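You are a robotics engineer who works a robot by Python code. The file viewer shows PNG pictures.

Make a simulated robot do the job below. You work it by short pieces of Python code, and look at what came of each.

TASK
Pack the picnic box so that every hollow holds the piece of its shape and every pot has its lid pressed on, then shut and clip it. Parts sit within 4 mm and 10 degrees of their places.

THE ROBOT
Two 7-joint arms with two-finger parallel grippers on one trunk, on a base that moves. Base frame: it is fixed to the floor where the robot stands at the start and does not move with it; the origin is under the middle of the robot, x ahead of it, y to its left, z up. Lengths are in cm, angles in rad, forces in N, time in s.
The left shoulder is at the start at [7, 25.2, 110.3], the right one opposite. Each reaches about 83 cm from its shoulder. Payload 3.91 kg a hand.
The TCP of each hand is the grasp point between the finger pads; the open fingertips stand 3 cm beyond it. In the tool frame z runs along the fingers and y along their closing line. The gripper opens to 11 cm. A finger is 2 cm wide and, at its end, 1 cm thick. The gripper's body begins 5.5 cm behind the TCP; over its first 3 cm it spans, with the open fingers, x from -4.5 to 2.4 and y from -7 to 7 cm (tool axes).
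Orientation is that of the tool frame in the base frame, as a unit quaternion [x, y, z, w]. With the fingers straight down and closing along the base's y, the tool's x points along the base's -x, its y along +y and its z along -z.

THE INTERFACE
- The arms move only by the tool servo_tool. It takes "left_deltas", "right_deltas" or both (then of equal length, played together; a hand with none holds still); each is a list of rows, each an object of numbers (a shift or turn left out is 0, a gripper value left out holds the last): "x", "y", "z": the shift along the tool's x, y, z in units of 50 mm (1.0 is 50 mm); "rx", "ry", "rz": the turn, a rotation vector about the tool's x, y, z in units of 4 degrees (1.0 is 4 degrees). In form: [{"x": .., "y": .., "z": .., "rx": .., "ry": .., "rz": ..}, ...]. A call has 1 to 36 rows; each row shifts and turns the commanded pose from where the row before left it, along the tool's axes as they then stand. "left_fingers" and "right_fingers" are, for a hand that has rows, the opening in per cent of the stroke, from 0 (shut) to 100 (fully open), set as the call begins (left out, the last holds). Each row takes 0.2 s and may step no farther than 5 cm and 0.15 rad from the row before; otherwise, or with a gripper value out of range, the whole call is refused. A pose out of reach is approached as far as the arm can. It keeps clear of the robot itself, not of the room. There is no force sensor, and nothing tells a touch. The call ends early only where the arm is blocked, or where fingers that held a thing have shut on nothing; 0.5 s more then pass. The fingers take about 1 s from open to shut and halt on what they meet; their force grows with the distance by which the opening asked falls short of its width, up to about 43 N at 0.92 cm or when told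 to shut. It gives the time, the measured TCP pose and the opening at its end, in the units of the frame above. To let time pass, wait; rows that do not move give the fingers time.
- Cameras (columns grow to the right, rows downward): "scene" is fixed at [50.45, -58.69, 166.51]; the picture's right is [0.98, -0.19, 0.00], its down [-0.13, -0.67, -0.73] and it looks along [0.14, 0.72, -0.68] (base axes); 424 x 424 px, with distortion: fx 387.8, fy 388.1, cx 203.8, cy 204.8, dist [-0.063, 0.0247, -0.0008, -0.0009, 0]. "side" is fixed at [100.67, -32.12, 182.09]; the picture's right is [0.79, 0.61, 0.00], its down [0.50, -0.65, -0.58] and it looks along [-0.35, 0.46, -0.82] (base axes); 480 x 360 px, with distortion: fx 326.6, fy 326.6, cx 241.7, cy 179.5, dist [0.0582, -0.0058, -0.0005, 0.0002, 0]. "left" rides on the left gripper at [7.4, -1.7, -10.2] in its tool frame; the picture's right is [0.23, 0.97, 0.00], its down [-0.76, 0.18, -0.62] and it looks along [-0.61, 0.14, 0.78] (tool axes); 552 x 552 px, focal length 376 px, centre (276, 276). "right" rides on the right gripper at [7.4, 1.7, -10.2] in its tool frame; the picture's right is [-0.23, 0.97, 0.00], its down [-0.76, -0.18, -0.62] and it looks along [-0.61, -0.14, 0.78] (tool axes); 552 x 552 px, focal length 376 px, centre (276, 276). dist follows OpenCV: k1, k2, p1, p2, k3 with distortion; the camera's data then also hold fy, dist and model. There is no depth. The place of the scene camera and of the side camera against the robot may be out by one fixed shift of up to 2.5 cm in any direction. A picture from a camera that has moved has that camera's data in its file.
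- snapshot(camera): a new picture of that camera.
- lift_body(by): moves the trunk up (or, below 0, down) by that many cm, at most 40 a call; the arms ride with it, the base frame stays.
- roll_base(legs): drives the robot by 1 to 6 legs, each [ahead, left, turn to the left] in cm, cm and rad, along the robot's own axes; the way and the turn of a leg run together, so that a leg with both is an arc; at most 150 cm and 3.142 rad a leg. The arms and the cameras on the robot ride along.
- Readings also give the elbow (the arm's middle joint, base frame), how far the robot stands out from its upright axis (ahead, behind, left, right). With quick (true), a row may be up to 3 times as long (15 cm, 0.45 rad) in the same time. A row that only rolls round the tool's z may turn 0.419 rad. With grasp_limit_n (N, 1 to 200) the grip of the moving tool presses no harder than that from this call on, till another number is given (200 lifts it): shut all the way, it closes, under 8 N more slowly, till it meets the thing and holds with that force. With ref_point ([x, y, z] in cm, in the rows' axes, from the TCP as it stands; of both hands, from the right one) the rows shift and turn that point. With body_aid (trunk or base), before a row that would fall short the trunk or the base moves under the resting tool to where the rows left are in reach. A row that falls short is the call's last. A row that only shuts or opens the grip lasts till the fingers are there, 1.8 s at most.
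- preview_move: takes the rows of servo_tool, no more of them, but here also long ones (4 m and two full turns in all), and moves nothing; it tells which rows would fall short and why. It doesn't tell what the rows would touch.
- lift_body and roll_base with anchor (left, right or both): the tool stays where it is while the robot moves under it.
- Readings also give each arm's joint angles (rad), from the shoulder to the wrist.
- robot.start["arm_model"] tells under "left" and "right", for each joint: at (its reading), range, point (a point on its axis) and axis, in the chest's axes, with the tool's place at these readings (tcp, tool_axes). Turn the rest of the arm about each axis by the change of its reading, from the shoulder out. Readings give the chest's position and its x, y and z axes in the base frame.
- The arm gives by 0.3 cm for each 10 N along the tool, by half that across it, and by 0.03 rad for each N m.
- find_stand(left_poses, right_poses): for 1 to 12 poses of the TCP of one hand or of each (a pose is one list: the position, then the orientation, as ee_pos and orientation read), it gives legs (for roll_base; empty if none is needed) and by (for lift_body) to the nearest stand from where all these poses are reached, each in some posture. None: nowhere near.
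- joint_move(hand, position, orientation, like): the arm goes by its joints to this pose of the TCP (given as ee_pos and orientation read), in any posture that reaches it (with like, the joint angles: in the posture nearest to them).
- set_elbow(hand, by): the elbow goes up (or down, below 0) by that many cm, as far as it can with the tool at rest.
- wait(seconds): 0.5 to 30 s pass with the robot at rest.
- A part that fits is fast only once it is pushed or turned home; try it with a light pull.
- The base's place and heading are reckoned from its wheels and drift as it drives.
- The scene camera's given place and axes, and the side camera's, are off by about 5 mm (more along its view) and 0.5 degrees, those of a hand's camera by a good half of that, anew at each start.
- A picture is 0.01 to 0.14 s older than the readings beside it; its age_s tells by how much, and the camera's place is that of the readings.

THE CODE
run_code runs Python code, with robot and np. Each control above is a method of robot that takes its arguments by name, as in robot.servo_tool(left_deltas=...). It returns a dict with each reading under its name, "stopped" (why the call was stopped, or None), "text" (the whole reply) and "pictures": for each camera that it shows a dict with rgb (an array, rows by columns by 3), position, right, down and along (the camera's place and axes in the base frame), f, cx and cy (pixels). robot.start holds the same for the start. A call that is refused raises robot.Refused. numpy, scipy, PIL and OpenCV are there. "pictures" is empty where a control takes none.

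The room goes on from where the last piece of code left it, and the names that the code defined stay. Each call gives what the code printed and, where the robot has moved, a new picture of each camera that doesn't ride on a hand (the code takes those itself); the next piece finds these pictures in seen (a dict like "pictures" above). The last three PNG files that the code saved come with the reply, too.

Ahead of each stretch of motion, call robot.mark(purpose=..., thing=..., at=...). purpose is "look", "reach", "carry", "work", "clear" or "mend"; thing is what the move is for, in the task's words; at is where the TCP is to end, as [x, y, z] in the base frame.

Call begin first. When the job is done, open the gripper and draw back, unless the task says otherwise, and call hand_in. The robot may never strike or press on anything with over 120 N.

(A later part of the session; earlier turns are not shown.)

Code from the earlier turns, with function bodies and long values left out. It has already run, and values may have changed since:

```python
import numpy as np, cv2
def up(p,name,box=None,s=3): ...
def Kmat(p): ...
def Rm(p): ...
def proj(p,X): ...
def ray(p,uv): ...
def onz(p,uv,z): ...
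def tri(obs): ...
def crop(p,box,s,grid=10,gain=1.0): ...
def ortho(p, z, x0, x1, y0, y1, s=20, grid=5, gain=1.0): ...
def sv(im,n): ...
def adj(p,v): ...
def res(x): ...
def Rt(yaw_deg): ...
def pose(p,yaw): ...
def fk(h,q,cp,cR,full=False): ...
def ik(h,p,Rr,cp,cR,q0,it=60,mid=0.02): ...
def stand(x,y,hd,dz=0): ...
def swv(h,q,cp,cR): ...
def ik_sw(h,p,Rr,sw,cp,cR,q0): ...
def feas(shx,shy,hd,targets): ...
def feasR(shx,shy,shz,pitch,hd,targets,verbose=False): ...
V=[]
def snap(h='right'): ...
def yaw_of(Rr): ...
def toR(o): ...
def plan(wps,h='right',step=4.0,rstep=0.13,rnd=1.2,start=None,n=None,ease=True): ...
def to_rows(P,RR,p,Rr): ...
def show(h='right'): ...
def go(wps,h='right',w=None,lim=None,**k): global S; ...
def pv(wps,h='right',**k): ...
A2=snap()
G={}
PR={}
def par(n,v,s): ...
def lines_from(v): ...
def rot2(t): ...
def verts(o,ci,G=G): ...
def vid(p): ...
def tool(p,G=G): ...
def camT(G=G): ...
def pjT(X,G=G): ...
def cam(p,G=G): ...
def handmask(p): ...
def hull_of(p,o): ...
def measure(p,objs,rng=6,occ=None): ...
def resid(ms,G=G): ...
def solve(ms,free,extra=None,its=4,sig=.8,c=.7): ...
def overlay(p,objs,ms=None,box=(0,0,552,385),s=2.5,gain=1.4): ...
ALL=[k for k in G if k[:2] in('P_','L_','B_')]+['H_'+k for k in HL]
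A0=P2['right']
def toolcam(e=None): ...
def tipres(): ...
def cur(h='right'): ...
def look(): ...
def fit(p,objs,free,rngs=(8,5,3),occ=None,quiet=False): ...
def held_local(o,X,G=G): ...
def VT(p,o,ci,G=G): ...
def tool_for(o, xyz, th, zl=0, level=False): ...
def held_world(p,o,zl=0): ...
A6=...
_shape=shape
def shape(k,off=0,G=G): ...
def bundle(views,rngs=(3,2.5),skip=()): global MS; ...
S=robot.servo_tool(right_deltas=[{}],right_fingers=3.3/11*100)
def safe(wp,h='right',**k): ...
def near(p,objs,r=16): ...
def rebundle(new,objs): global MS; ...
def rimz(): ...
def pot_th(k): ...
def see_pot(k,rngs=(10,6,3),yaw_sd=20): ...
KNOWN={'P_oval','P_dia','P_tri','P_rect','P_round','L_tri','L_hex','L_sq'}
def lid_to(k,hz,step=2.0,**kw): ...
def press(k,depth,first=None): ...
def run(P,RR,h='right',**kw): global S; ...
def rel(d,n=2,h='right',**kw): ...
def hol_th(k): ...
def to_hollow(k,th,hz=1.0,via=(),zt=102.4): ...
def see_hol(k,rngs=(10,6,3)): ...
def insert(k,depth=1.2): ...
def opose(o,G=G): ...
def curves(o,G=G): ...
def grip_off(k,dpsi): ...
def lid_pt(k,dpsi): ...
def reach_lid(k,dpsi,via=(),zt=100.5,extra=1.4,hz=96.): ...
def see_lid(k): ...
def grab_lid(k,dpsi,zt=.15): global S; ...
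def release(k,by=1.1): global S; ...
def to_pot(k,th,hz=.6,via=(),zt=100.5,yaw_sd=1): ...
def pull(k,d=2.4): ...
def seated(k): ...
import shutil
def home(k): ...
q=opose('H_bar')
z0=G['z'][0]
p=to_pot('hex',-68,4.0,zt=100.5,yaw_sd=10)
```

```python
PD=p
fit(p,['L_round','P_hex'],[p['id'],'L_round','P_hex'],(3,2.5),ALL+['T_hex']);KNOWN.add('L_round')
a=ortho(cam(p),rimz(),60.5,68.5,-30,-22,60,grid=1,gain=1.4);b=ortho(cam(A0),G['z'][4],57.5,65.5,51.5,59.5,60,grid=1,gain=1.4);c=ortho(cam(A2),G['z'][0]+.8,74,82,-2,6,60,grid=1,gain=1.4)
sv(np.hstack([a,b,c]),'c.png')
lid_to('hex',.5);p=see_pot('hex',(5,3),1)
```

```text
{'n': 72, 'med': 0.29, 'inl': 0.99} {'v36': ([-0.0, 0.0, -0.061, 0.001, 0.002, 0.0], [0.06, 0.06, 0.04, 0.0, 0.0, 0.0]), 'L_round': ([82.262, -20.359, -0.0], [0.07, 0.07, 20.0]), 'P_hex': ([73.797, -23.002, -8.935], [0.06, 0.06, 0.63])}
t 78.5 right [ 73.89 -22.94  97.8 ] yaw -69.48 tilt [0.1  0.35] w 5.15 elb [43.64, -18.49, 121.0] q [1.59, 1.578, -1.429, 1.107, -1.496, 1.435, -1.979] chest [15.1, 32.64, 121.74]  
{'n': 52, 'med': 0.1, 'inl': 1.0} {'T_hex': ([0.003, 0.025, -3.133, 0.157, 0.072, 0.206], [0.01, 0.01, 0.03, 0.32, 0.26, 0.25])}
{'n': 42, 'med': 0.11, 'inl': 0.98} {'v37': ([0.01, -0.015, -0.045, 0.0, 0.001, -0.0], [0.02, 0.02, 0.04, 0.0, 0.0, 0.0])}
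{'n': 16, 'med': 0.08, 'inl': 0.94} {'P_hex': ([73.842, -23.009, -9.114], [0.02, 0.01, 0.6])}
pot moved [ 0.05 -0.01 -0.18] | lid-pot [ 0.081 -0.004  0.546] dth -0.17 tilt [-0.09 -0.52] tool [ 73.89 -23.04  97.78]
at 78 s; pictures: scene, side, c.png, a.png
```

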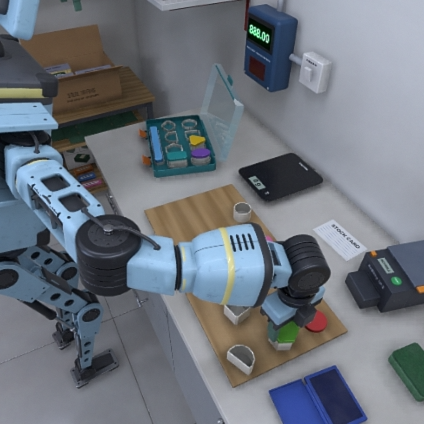

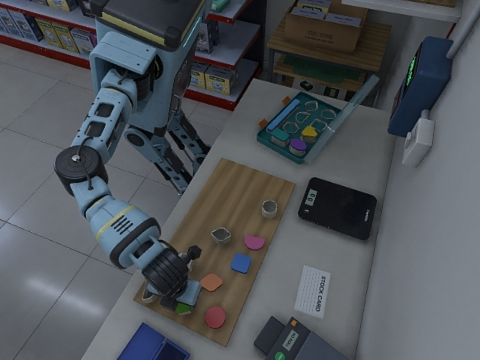

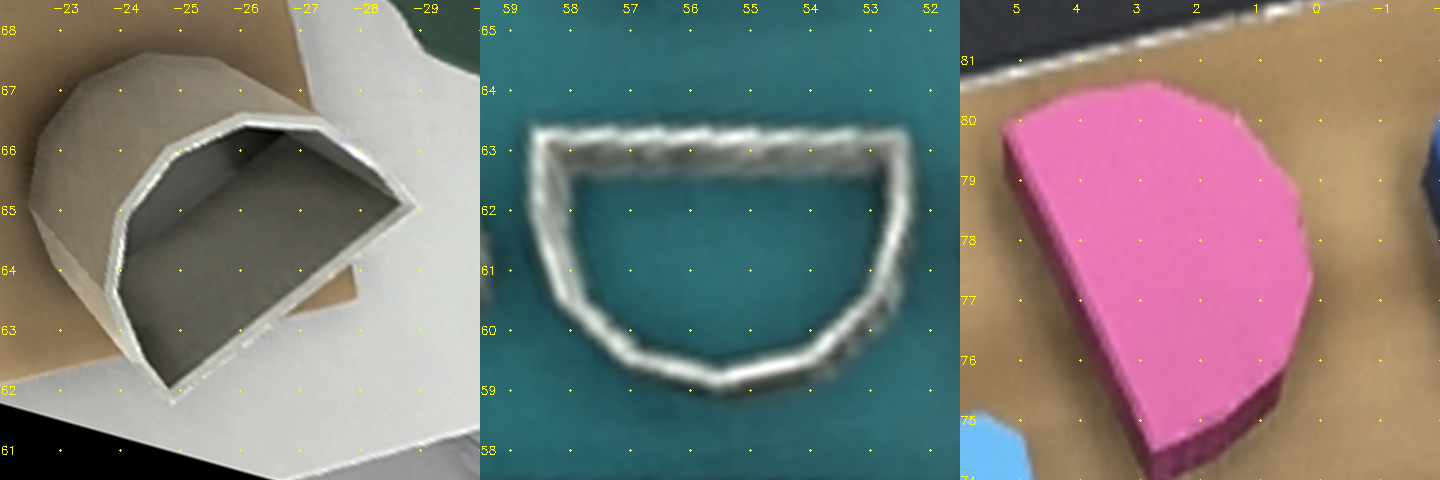

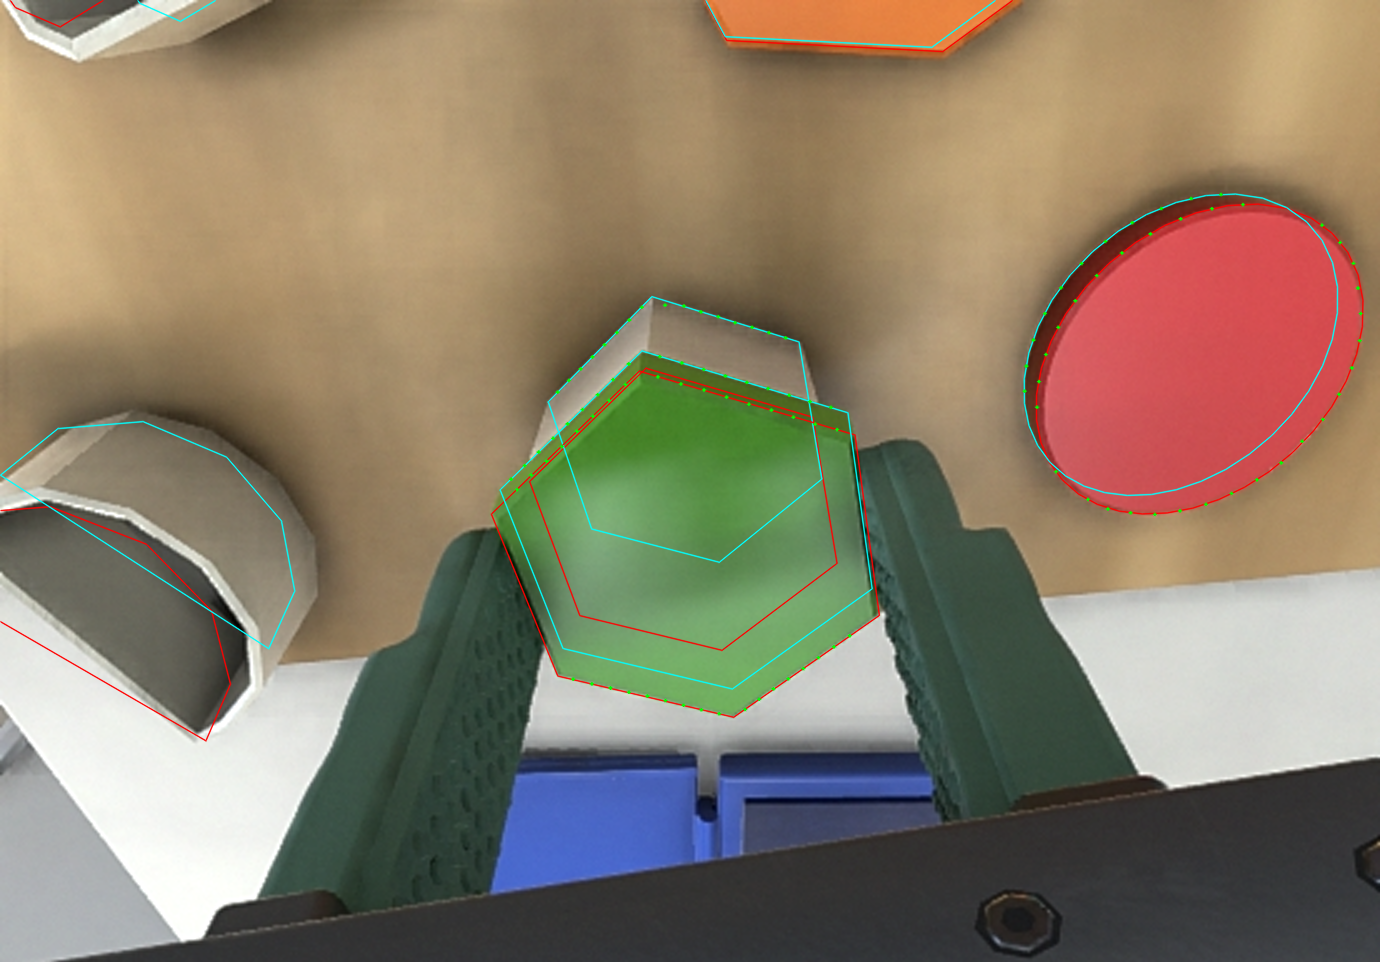

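```python
PD2=p
def shape(k,off=0,G=G):
    if k!='D':return _shape(k,off,G)
    s=G['s_D'];t=np.radians(np.linspace(-90,90,7));a,d=lines_from(np.vstack([np.c_[-1.7+s[0]+s[2]*np.cos(t),s[1]*np.sin(t)],[[-1.7,s[1]],[-1.7,-s[1]]]]))
    d=d+off;a0=np.roll(a,1);d0=np.roll(d,1);det=np.sin(a-a0)
    return np.c_[(d0*np.sin(a)-d*np.sin(a0))/det,(d*np.cos(a0)-d0*np.cos(a))/det]
par('s_D',[.8,2.63,2.63],.2);par('P_D',[64.75,-25.8,38.5],[1,1,10])
for rng in(6,4,3,2.5):
    m=measure(PD,['P_D'],rng)+measure(PD2,['P_D'],rng)+measure(A0,['H_D'],2)+measure(A6,['H_D'],3)+measure(A2,['L_D'],3)
    print(solve(m,['s_D','P_D','h_D','L_D'])[0])
print([G[k] for k in('s_D','P_D','h_D','L_D')]);KNOWN.add('P_D')
sv(np.hstack([overlay(PD,['P_D'],m,(0,120,160,280),4),overlay(A6,['H_D'],m,(100,180,260,340),4)]),'c.png')
p=home('hex')
```

```text
{'n': 188, 'med': 0.19, 'inl': 0.95}
{'n': 186, 'med': 0.19, 'inl': 0.96}
{'n': 186, 'med': 0.19, 'inl': 0.99}
{'n': 185, 'med': 0.2, 'inl': 1.0}
[array([0.8533651 , 2.67717916, 2.48555354]), array([ 64.74054029, -25.79955204,  38.80705742]), array([-0.11114278, -0.01639705]), array([ 78.05076479,   2.17559179, -64.95694444])]
t 80.5 right [ 73.7  -23.04  96.77] yaw -69.22 tilt [ 0.47 -0.33] w 5.15 elb [43.52, -18.47, 120.51] q [1.557, 1.576, -1.443, 1.107, -1.484, 1.389, -1.979] chest [14.83, 32.79, 121.76]  
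{'n': 52, 'med': 0.08, 'inl': 1.0} {'T_hex': ([0.003, 0.026, -3.134, 0.162, 0.075, 0.205], [0.01, 0.01, 0.03, 0.32, 0.26, 0.25])}
{'n': 78, 'med': 0.11, 'inl': 1.0} {'v38': ([0.011, 0.044, -0.067, 0.0, 0.001, -0.001], [0.01, 0.01, 0.01, 0.0, 0.0, 0.0])}
{'n': 16, 'med': 0.1, 'inl': 1.0} {'P_hex': ([73.747, -23.049, -9.064], [0.02, 0.01, 0.4])}
pot moved [-0.1  -0.04  0.05] | lid-pot [ 0.001  0.018 -0.511] dth -0.11 tilt [-0.44  0.13] tool [ 73.7  -23.02  96.72]
t 81.5 right [ 73.58 -23.02  97.91] yaw -69.22 tilt [-0.1  -0.35] w 5.15 elb [43.38, -18.86, 120.94] q [1.573, 1.588, -1.412, 1.124, -1.506, 1.435, -1.972] chest [15.06, 32.64, 121.62]  
{'n': 68, 'med': 0.11, 'inl': 1.0} {'T_hex': ([0.013, 0.019, -3.146, 0.204, -0.03, -0.0], [0.01, 0.01, 0.02, 0.29, 0.21, 0.15])}
lifted 1.18 pot edge resid [np.float64(0.11)]
at 81 s; pictures: scene, side, c.png, a.png, b.png
```

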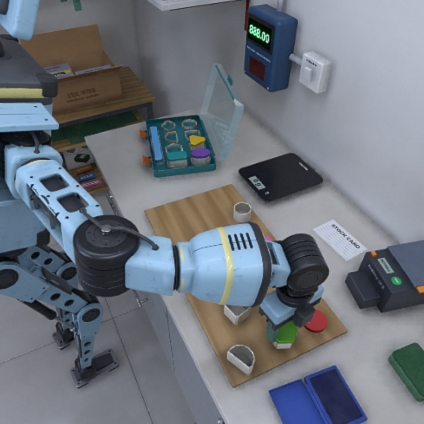

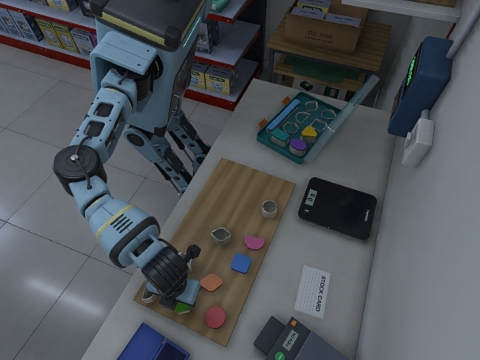

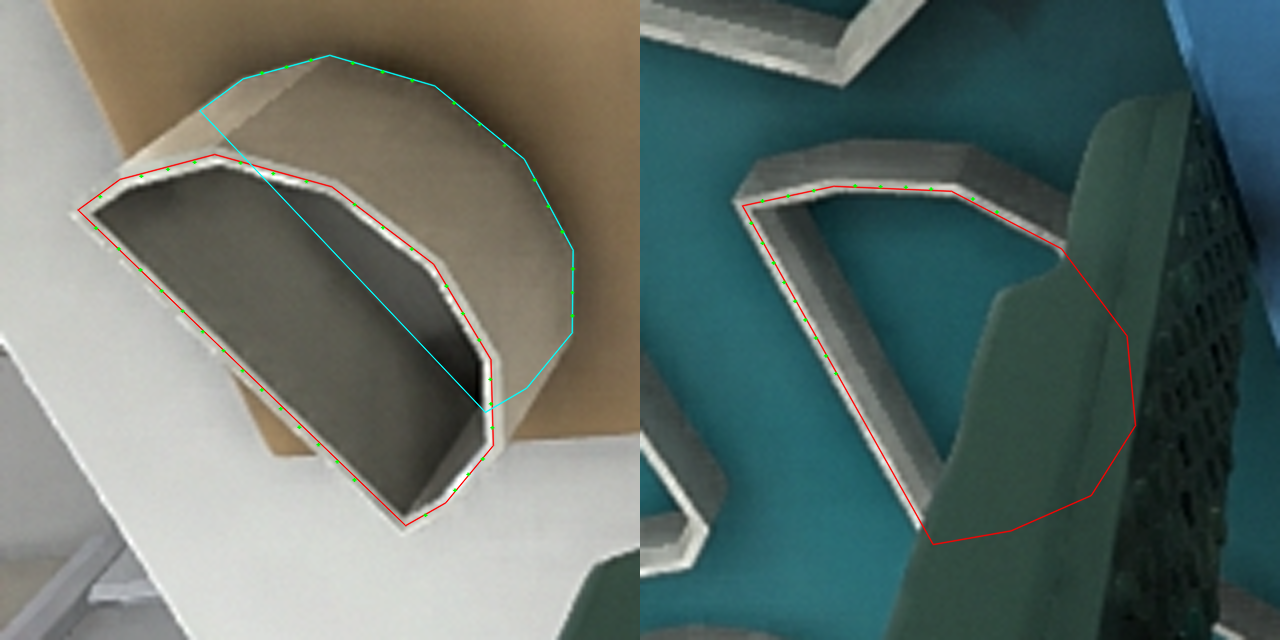

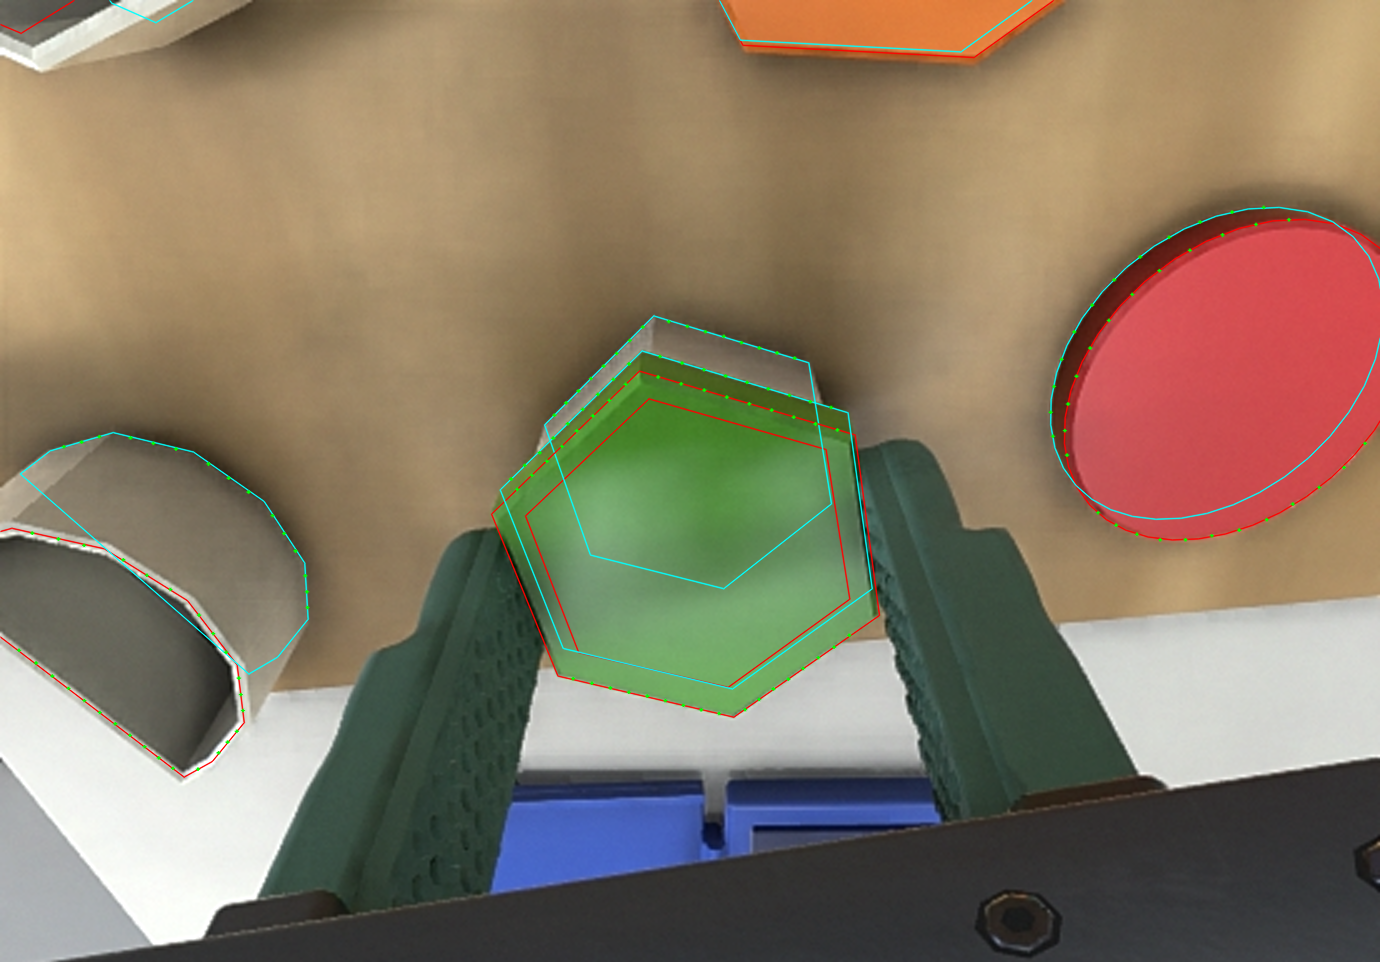

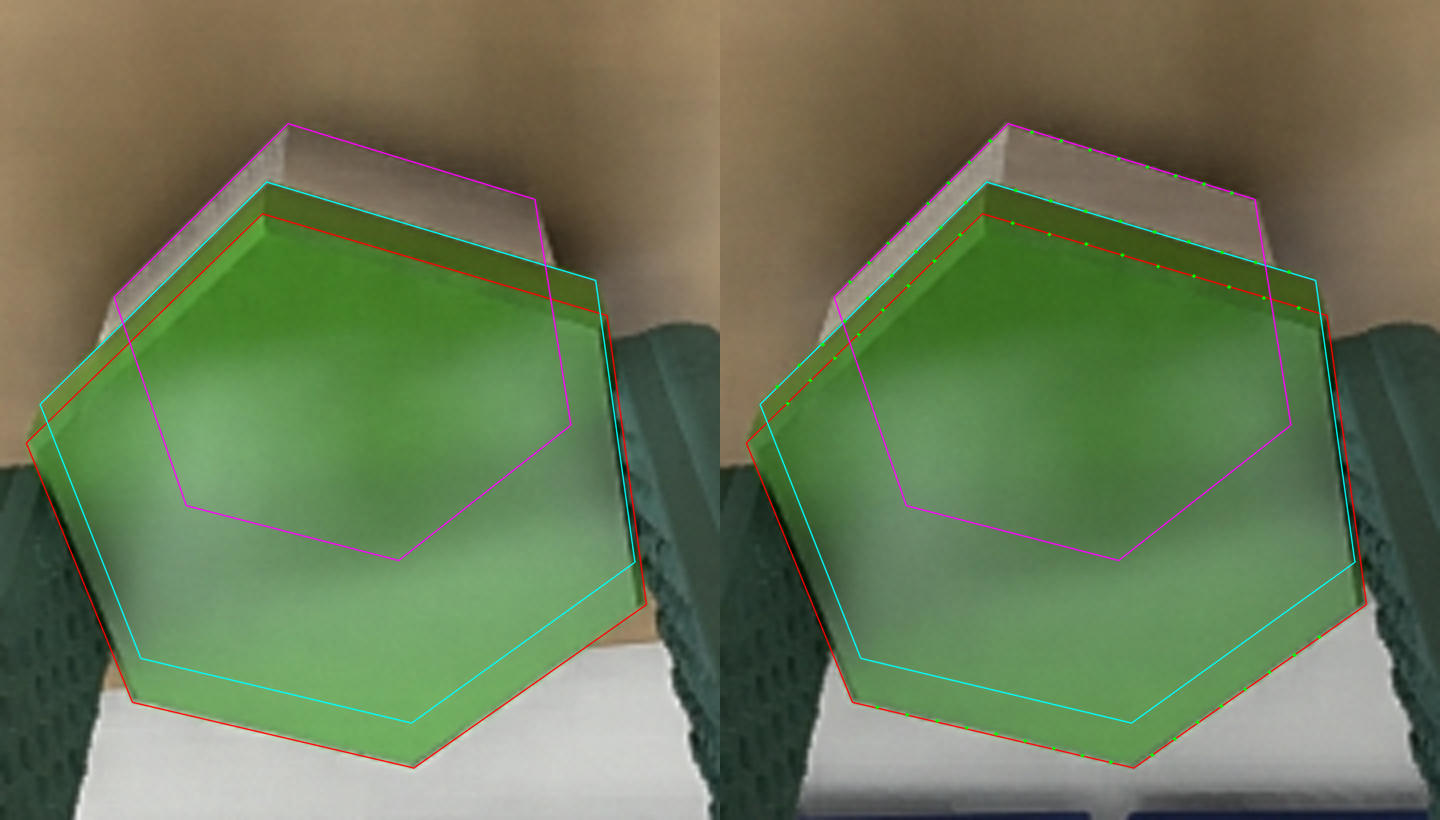

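```python
p=to_hollow('hex',-30,1.2,zt=102.6)
```

```text
t 86.3 right [61.03 48.15 99.26] yaw -30.13 tilt [0.23 0.41] w 5.15 elb [59.54, 17.17, 116.49] q [1.717, 0.312, -1.431, 1.524, -1.737, 1.644, -0.991] chest [15.11, 32.62, 121.92]  
{'n': 64, 'med': 0.12, 'inl': 0.95} {'T_hex': ([-0.006, 0.029, -3.095, 0.034, -0.058, 0.039], [0.01, 0.01, 0.02, 0.31, 0.22, 0.15])}
{'n': 181, 'med': 0.25, 'inl': 0.94} {'v40': ([0.048, -0.058, 0.111, -0.003, -0.001, 0.001], [0.01, 0.01, 0.02, 0.0, 0.0, 0.0])}
pot-hollow [-0.237  0.027  1.222] dth -0.01 tilt [-0.29 -0.22] tool [61.01 48.08 99.38]
at 86 s; pictures: scene, side, a.png
```

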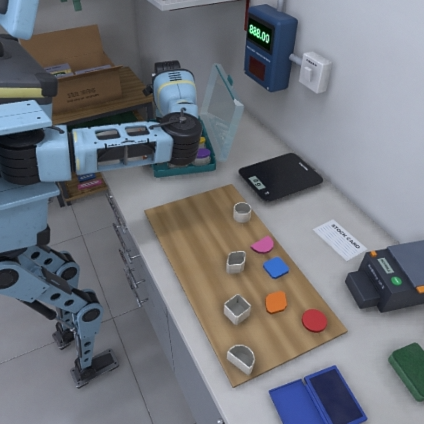

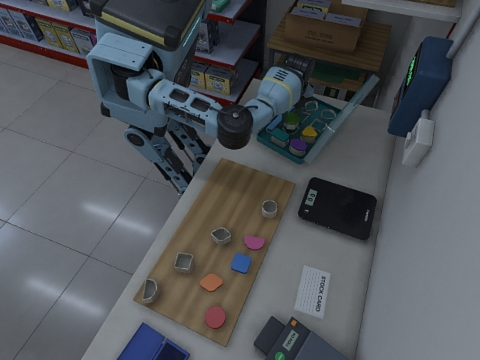

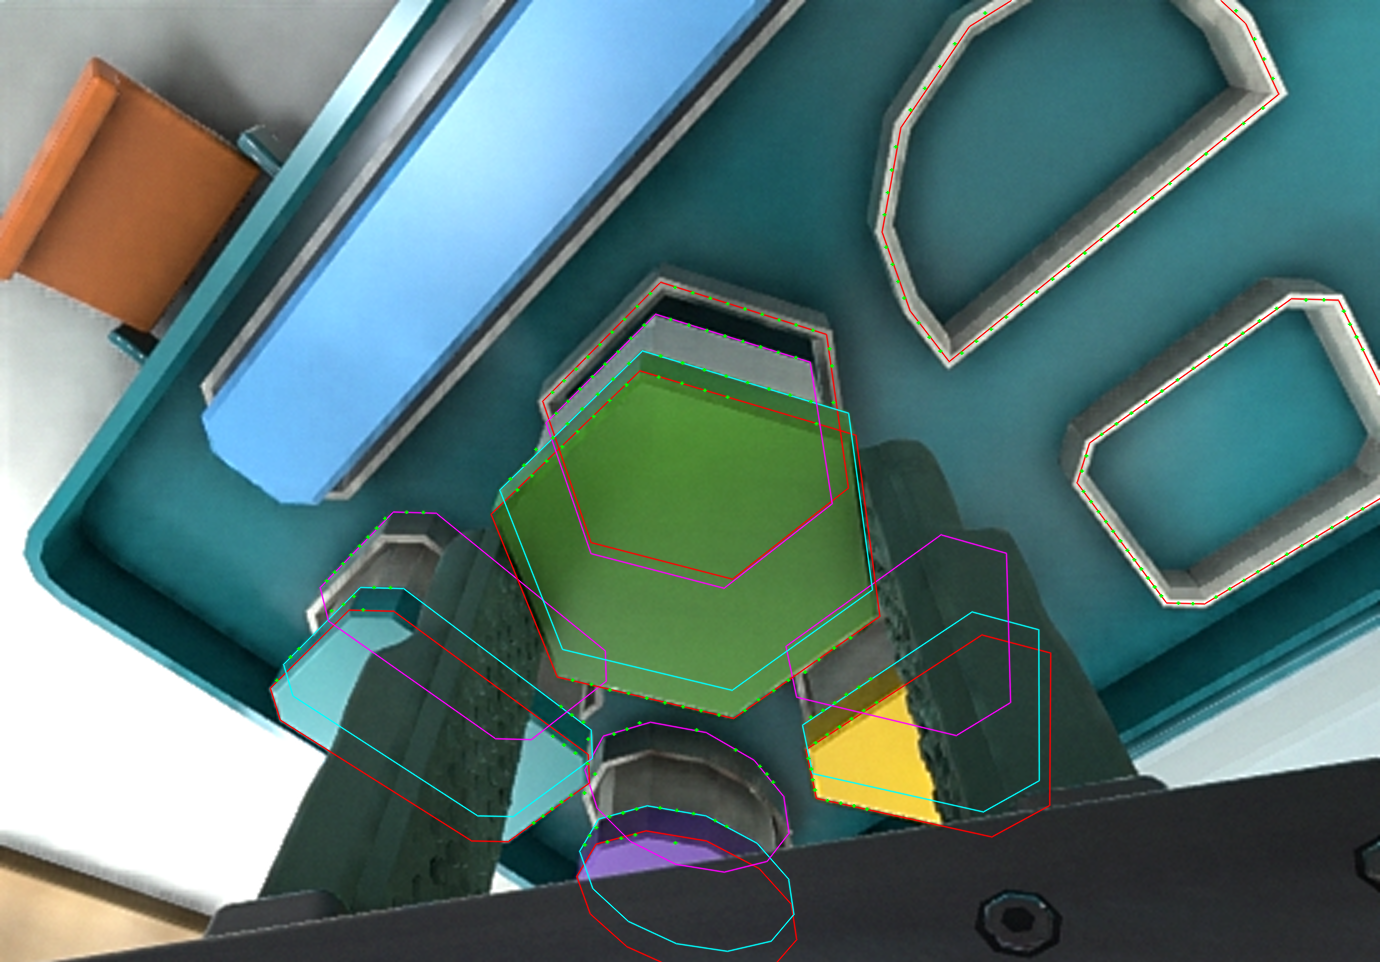

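```python
PCLIP=p
for rng in(3,2.5):
    m=measure(PD,['P_D'],rng)+measure(PD2,['P_D'],rng)+measure(A0,['H_D'],2)+measure(A6,['H_D'],3)+measure(A2,['L_D'],3)+measure(p,['H_D'],3)
    solve(m,['s_D','P_D','h_D','L_D'])
print([G[k] for k in('s_D','P_D','h_D','L_D')])
p=insert('hex');shutil.copy('a.png','c.png');PCLIP2=p
assert seated('hex')
release('hex')
p=reach_lid('sq',-90,zt=100.5)
```

```text
[array([0.85807413, 2.68809934, 2.51274343]), array([ 64.72490299, -25.82258947,  38.35658808]), array([-0.10278779, -0.01446656]), array([ 78.03909441,   2.20138354, -65.22136783])]
t 87.7 right [61.39 48.09 97.09] yaw -30.27 tilt [-0.22  0.06] w 5.15 elb [59.41, 17.36, 115.27] q [1.686, 0.305, -1.45, 1.491, -1.756, 1.616, -1.016] chest [14.97, 32.66, 121.81]  
{'n': 67, 'med': 0.18, 'inl': 0.76} {'T_hex': ([-0.003, 0.017, -3.102, -0.041, -0.341, 0.111], [0.01, 0.01, 0.02, 0.33, 0.24, 0.2])}
{'n': 135, 'med': 0.2, 'inl': 0.93} {'v41': ([0.035, 0.018, 0.104, -0.002, -0.0, 0.002], [0.01, 0.01, 0.01, 0.0, 0.0, 0.0])}
pot-hollow [ 0.017  0.005 -0.969] dth -0.03 tilt [0.44 0.31] tool [61.33 48.11 97.19]
t 88.2 right [61.35 48.03 96.98] yaw -30.27 tilt [-0.22  0.06] w 6.27 elb [59.39, 17.1, 114.95] q [1.684, 0.305, -1.452, 1.492, -1.758, 1.614, -1.014] chest [14.94, 32.58, 121.85]  
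t 92.1 right [78.88 -4.77 96.46] yaw -72.34 tilt [ 0.09 -0.07] w 6.27 elb [49.75, -14.16, 118.4] q [1.58, 1.344, -1.361, 1.328, -1.618, 1.47, -1.471] chest [15.06, 32.59, 121.76]  
{'n': 33, 'med': 0.11, 'inl': 0.97} {'v42': ([0.052, -0.082, 0.027, -0.0, -0.0, 0.001], [0.02, 0.02, 0.04, 0.0, 0.0, 0.0])}
{'n': 68, 'med': 0.56, 'inl': 0.74} {'L_sq': ([78.702, -4.88, 17.361], [0.01, 0.01, 0.29])}
lid moved [-0.03 -0.01 -0.06] tool [78.88 -4.83 96.44]
at 92 s; pictures: scene, side, c.png, a.png
```

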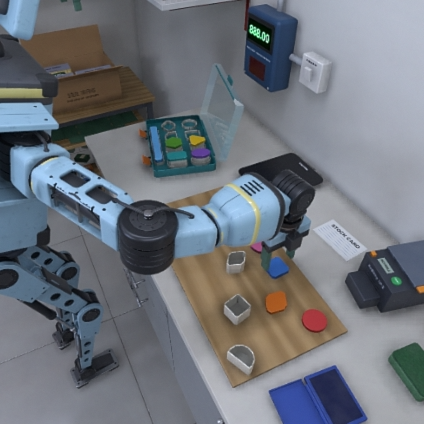

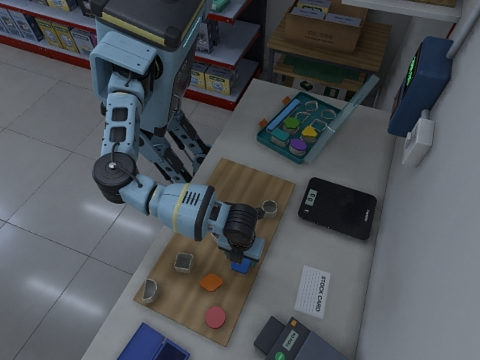

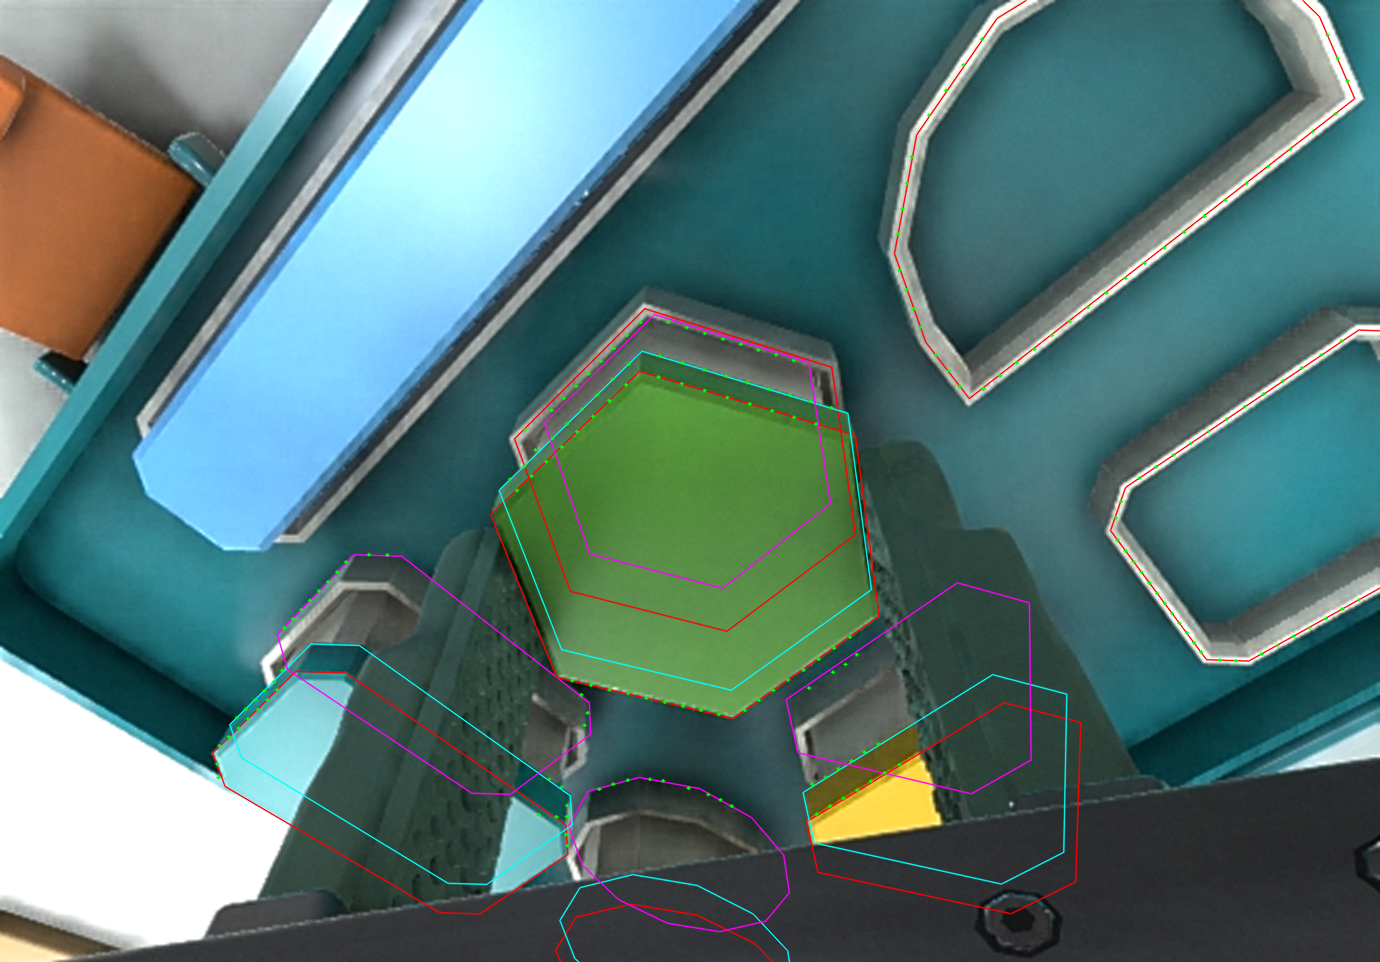

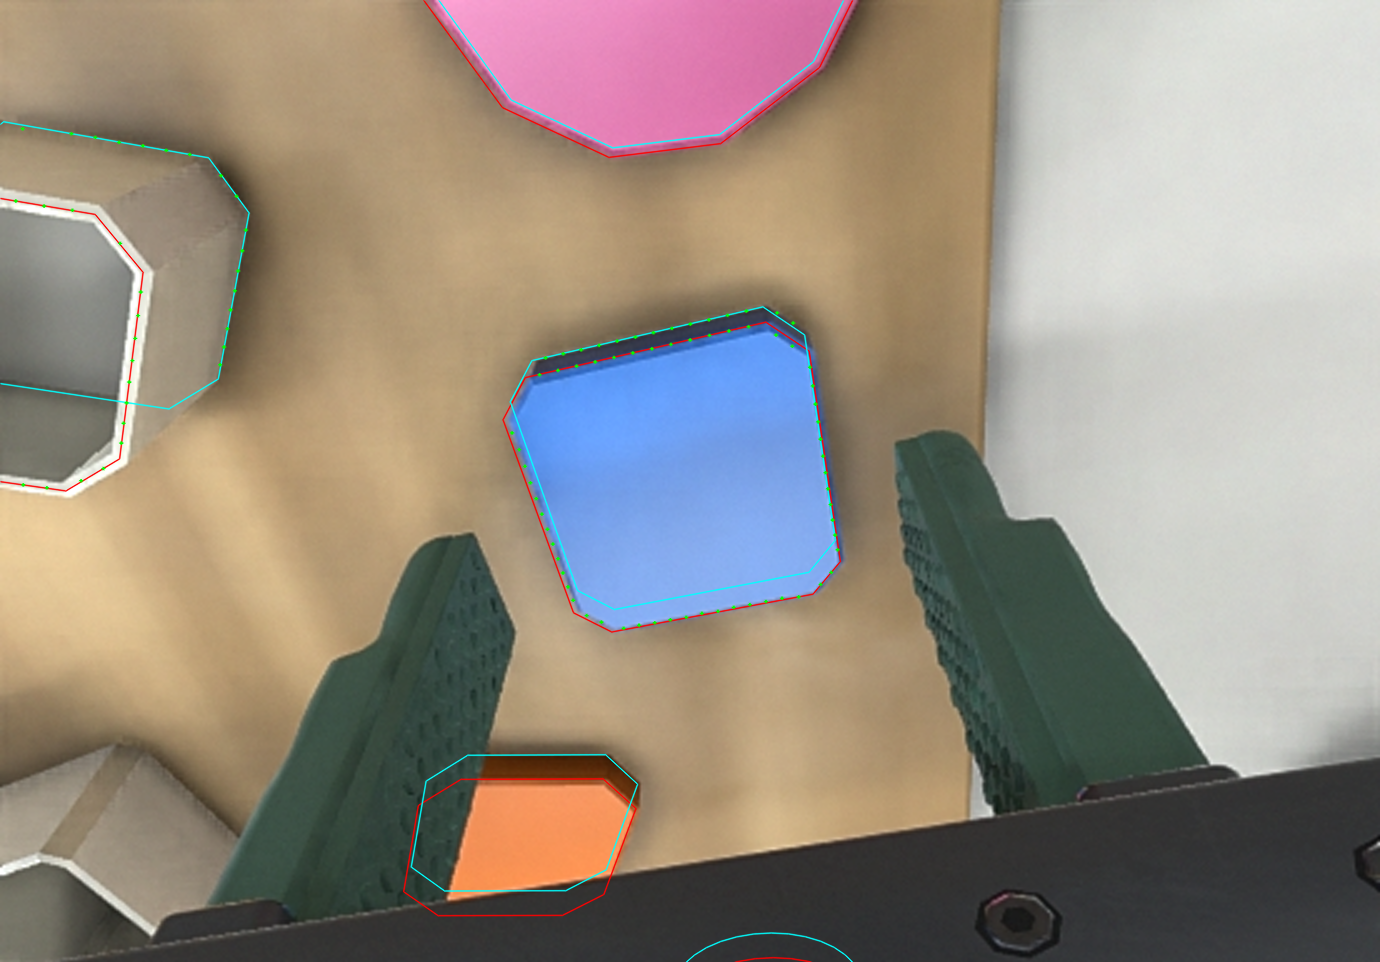

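```python
byid={v['id']:v for v in V if 'id' in v}
par('P_sq',[66.4,-15.0,30],[1,1,10])
for rng in(8,5,3,2.5):
    m=measure(p,['P_sq'],rng)+measure(PD2,['P_sq'],rng)+measure(byid['v11'],['P_sq'],rng,['T_oval'])+measure(byid['v12'],['P_sq'],rng,['T_oval'])
    i_=solve(m,['P_sq'])
print(i_,G['P_sq']);assert i_[0]['inl']>.8
KNOWN.update(['P_sq','L_D'])
p=grab_lid('sq',-90)
assert abs(S['right_grip_width']-5.0)<.25
p=to_pot('sq',30,.6,zt=100.)
```

```text
({'n': 82, 'med': 0.2, 'inl': 0.99}, {'P_sq': array([0.00831153, 0.0076964 , 0.31833329])}) [ 66.27071524 -15.0100592   28.02558343]
t 93.1 right [78.64 -4.79 94.05] yaw -72.75 tilt [ 0.09 -0.07] w 6.27 elb [49.49, -13.93, 117.95] q [1.529, 1.337, -1.375, 1.323, -1.616, 1.407, -1.459] chest [15.05, 32.59, 121.76]  
t 94.0 right [78.63 -4.8  94.04] yaw -72.75 tilt [ 0.09 -0.07] w 4.88 elb [49.49, -13.93, 117.95] q [1.529, 1.337, -1.375, 1.325, -1.616, 1.407, -1.459] chest [15.06, 32.59, 121.76]  
{'n': 56, 'med': 0.3, 'inl': 0.79} {'v43': ([-0.077, -0.046, -0.068, 0.0, -0.002, -0.001], [0.01, 0.01, 0.02, 0.0, 0.0, 0.0])}
{'n': 44, 'med': 0.1, 'inl': 1.0} {'T_sq': ([0.088, 0.02, -3.041, 89.779, 0.019, 0.284], [0.02, 0.02, 0.03, 0.3, 0.28, 0.24])}
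expected width 5.01 tool [78.51970928 -4.87635475 93.84341082] (array([78.57627991, -4.95957883, 90.80323198]), np.float64(16.988918036382618), array([-0.14896652, -0.17284505]))
t 96.1 right [ 66.49 -14.88  97.72] yaw -61.85 tilt [-0.39  0.24] w 4.88 elb [36.94, -21.08, 122.93] q [1.581, 1.801, -1.471, 1.688, -1.518, 1.375, -1.749] chest [15.1, 32.6, 121.72]  
{'n': 44, 'med': 0.1, 'inl': 1.0} {'T_sq': ([0.089, 0.015, -3.04, 89.835, -0.002, 0.325], [0.02, 0.02, 0.03, 0.3, 0.28, 0.24])}
{'n': 5, 'med': 0.1, 'inl': 1.0} {'v44': ([0.018, 0.029, -0.028, 0.001, -0.0, 0.0], [0.04, 0.05, 0.05, 0.0, 0.0, 0.0])}
{'n': 12, 'med': 0.0, 'inl': 1.0} {'P_sq': ([66.28, -15.004, 27.87], [0.04, 0.02, 0.52])}
pot moved [ 0.01  0.01 -0.16] | lid-pot [0.226 0.061 0.558] dth 0.12 tilt [ 0.55 -0.51] tool [ 66.47 -14.88  97.7 ]
at 96 s; pictures: scene, side, b.png, a.png
```

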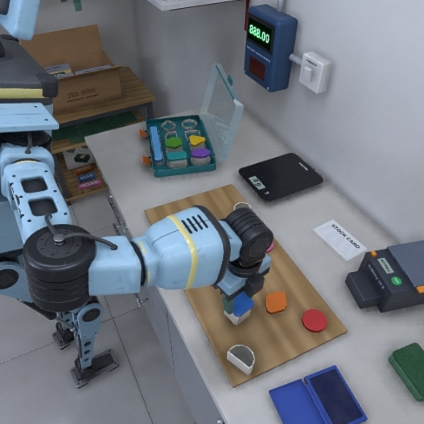

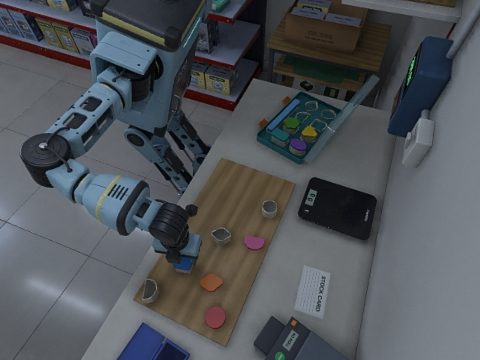

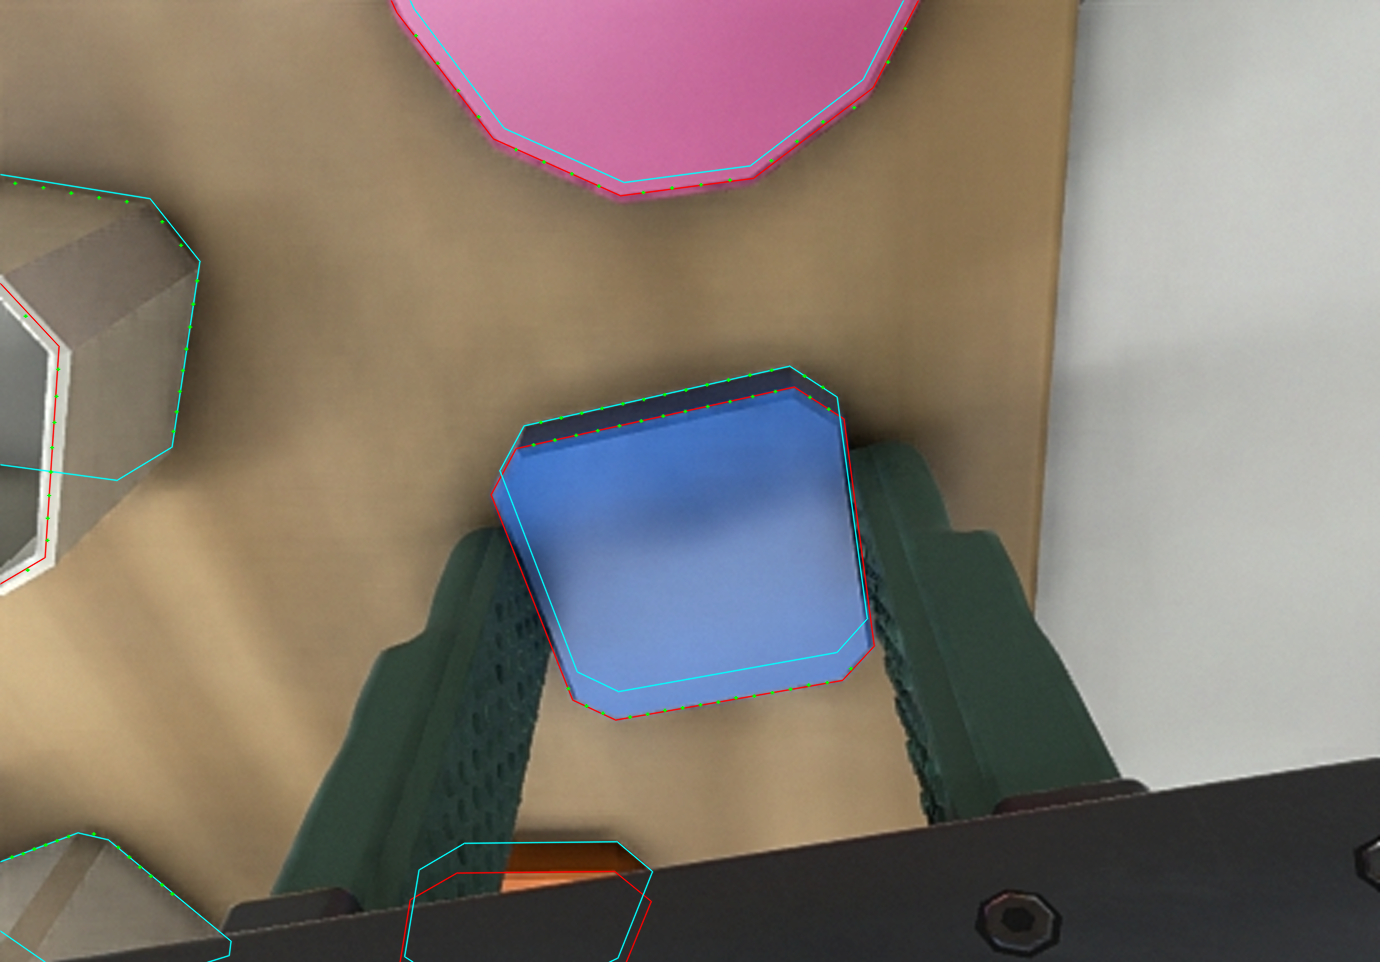

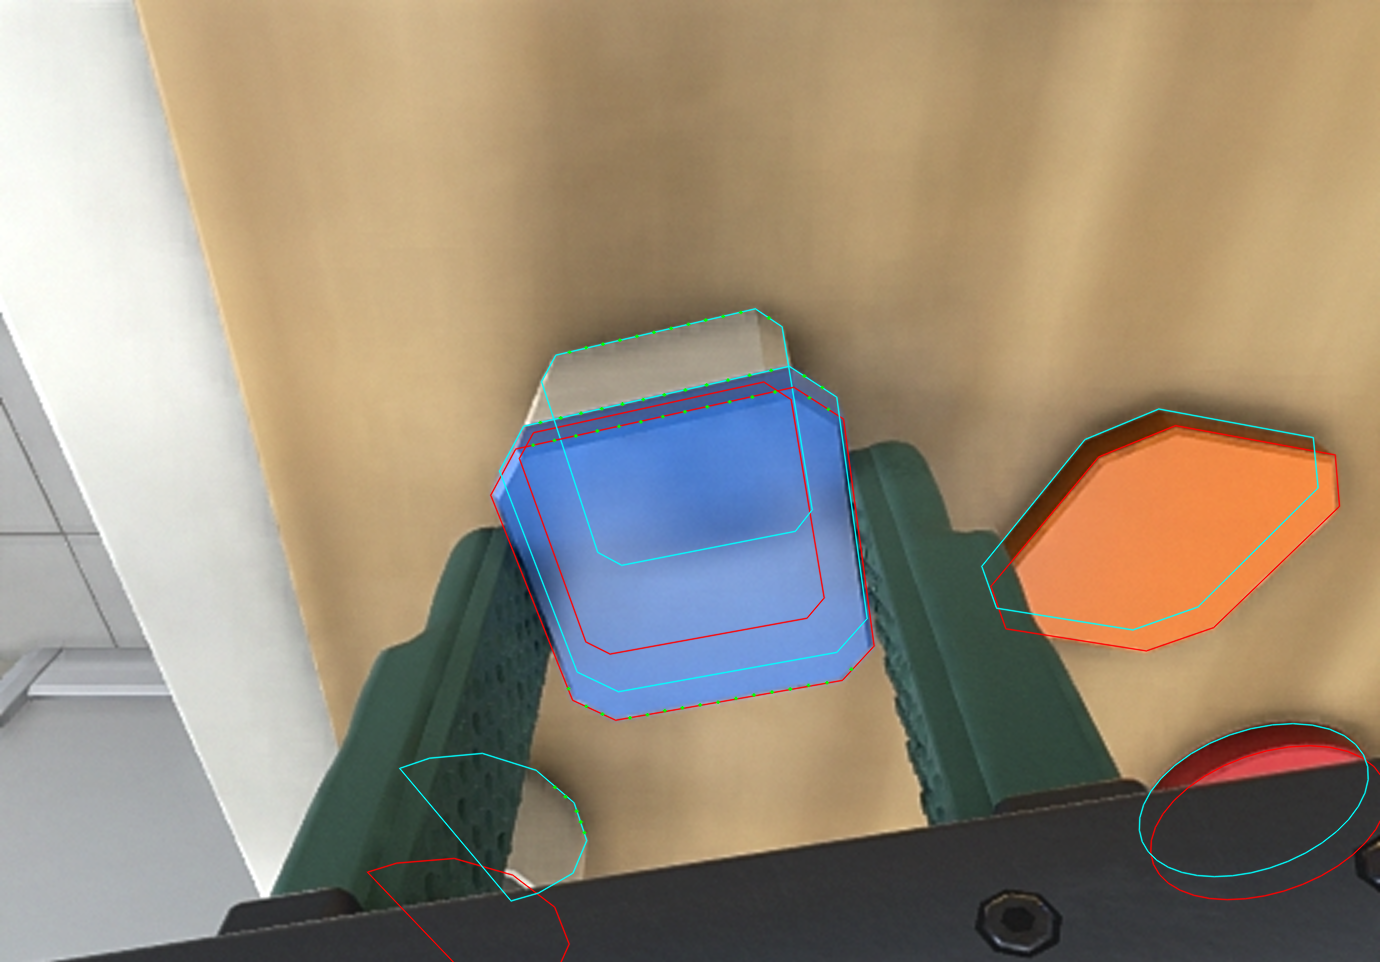

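```python
PR['T_sq'][0][2]=-3.12;PR['T_sq'][1][2]=.06;fit(p,['T_sq'],['T_sq'],(3,));KNOWN.discard('L_D');KNOWN.add('L_dia')
fit(p,['L_dia'],['L_dia'],(3,),ALL)
print(held_world(p,'T_sq')[0]-np.r_[G['P_sq'][:2],rimz()])
p=home('sq')
```

```text
{'n': 44, 'med': 0.11, 'inl': 1.0} {'T_sq': ([0.118, 0.013, -3.096, 89.789, -0.056, 0.067], [0.02, 0.02, 0.03, 0.31, 0.28, 0.25])}
{'n': 42, 'med': 0.1, 'inl': 0.95} {'L_dia': ([75.569, -14.237, 41.241], [0.01, 0.01, 0.5])}
[0.23713626 0.03393816 0.50094745]
t 97.9 right [ 66.13 -14.82  96.65] yaw -62.00 tilt [ 0.49 -0.3 ] w 4.88 elb [36.89, -21.52, 122.7] q [1.559, 1.806, -1.494, 1.702, -1.532, 1.319, -1.737] chest [14.87, 32.86, 121.71]  
{'n': 44, 'med': 0.1, 'inl': 1.0} {'T_sq': ([0.119, 0.01, -3.096, 89.789, -0.07, 0.041], [0.02, 0.02, 0.03, 0.3, 0.28, 0.25])}
{'n': 46, 'med': 0.09, 'inl': 1.0} {'v45': ([-0.03, -0.044, 0.032, -0.0, -0.0, -0.001], [0.02, 0.02, 0.03, 0.0, 0.0, 0.0])}
{'n': 12, 'med': 0.05, 'inl': 1.0} {'P_sq': ([66.209, -14.975, 27.788], [0.04, 0.02, 0.38])}
pot moved [-0.07  0.03 -0.08] | lid-pot [-0.001 -0.009 -0.566] dth 0.01 tilt [-0.42  0.32] tool [ 66.12 -14.87  96.63]
t 98.9 right [ 66.04 -14.91  98.01] yaw -61.85 tilt [ 0.1  -0.06] w 4.88 elb [36.48, -21.46, 122.98] q [1.562, 1.819, -1.456, 1.712, -1.522, 1.363, -1.74] chest [15.04, 32.62, 121.64]  
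{'n': 56, 'med': 0.1, 'inl': 1.0} {'T_sq': ([0.128, 0.01, -3.11, 89.803, -0.061, -0.063], [0.01, 0.01, 0.02, 0.28, 0.27, 0.15])}
lifted 1.37 pot edge resid [np.float64(0.1)]
at 99 s; pictures: scene, side, a.png, b.png
```

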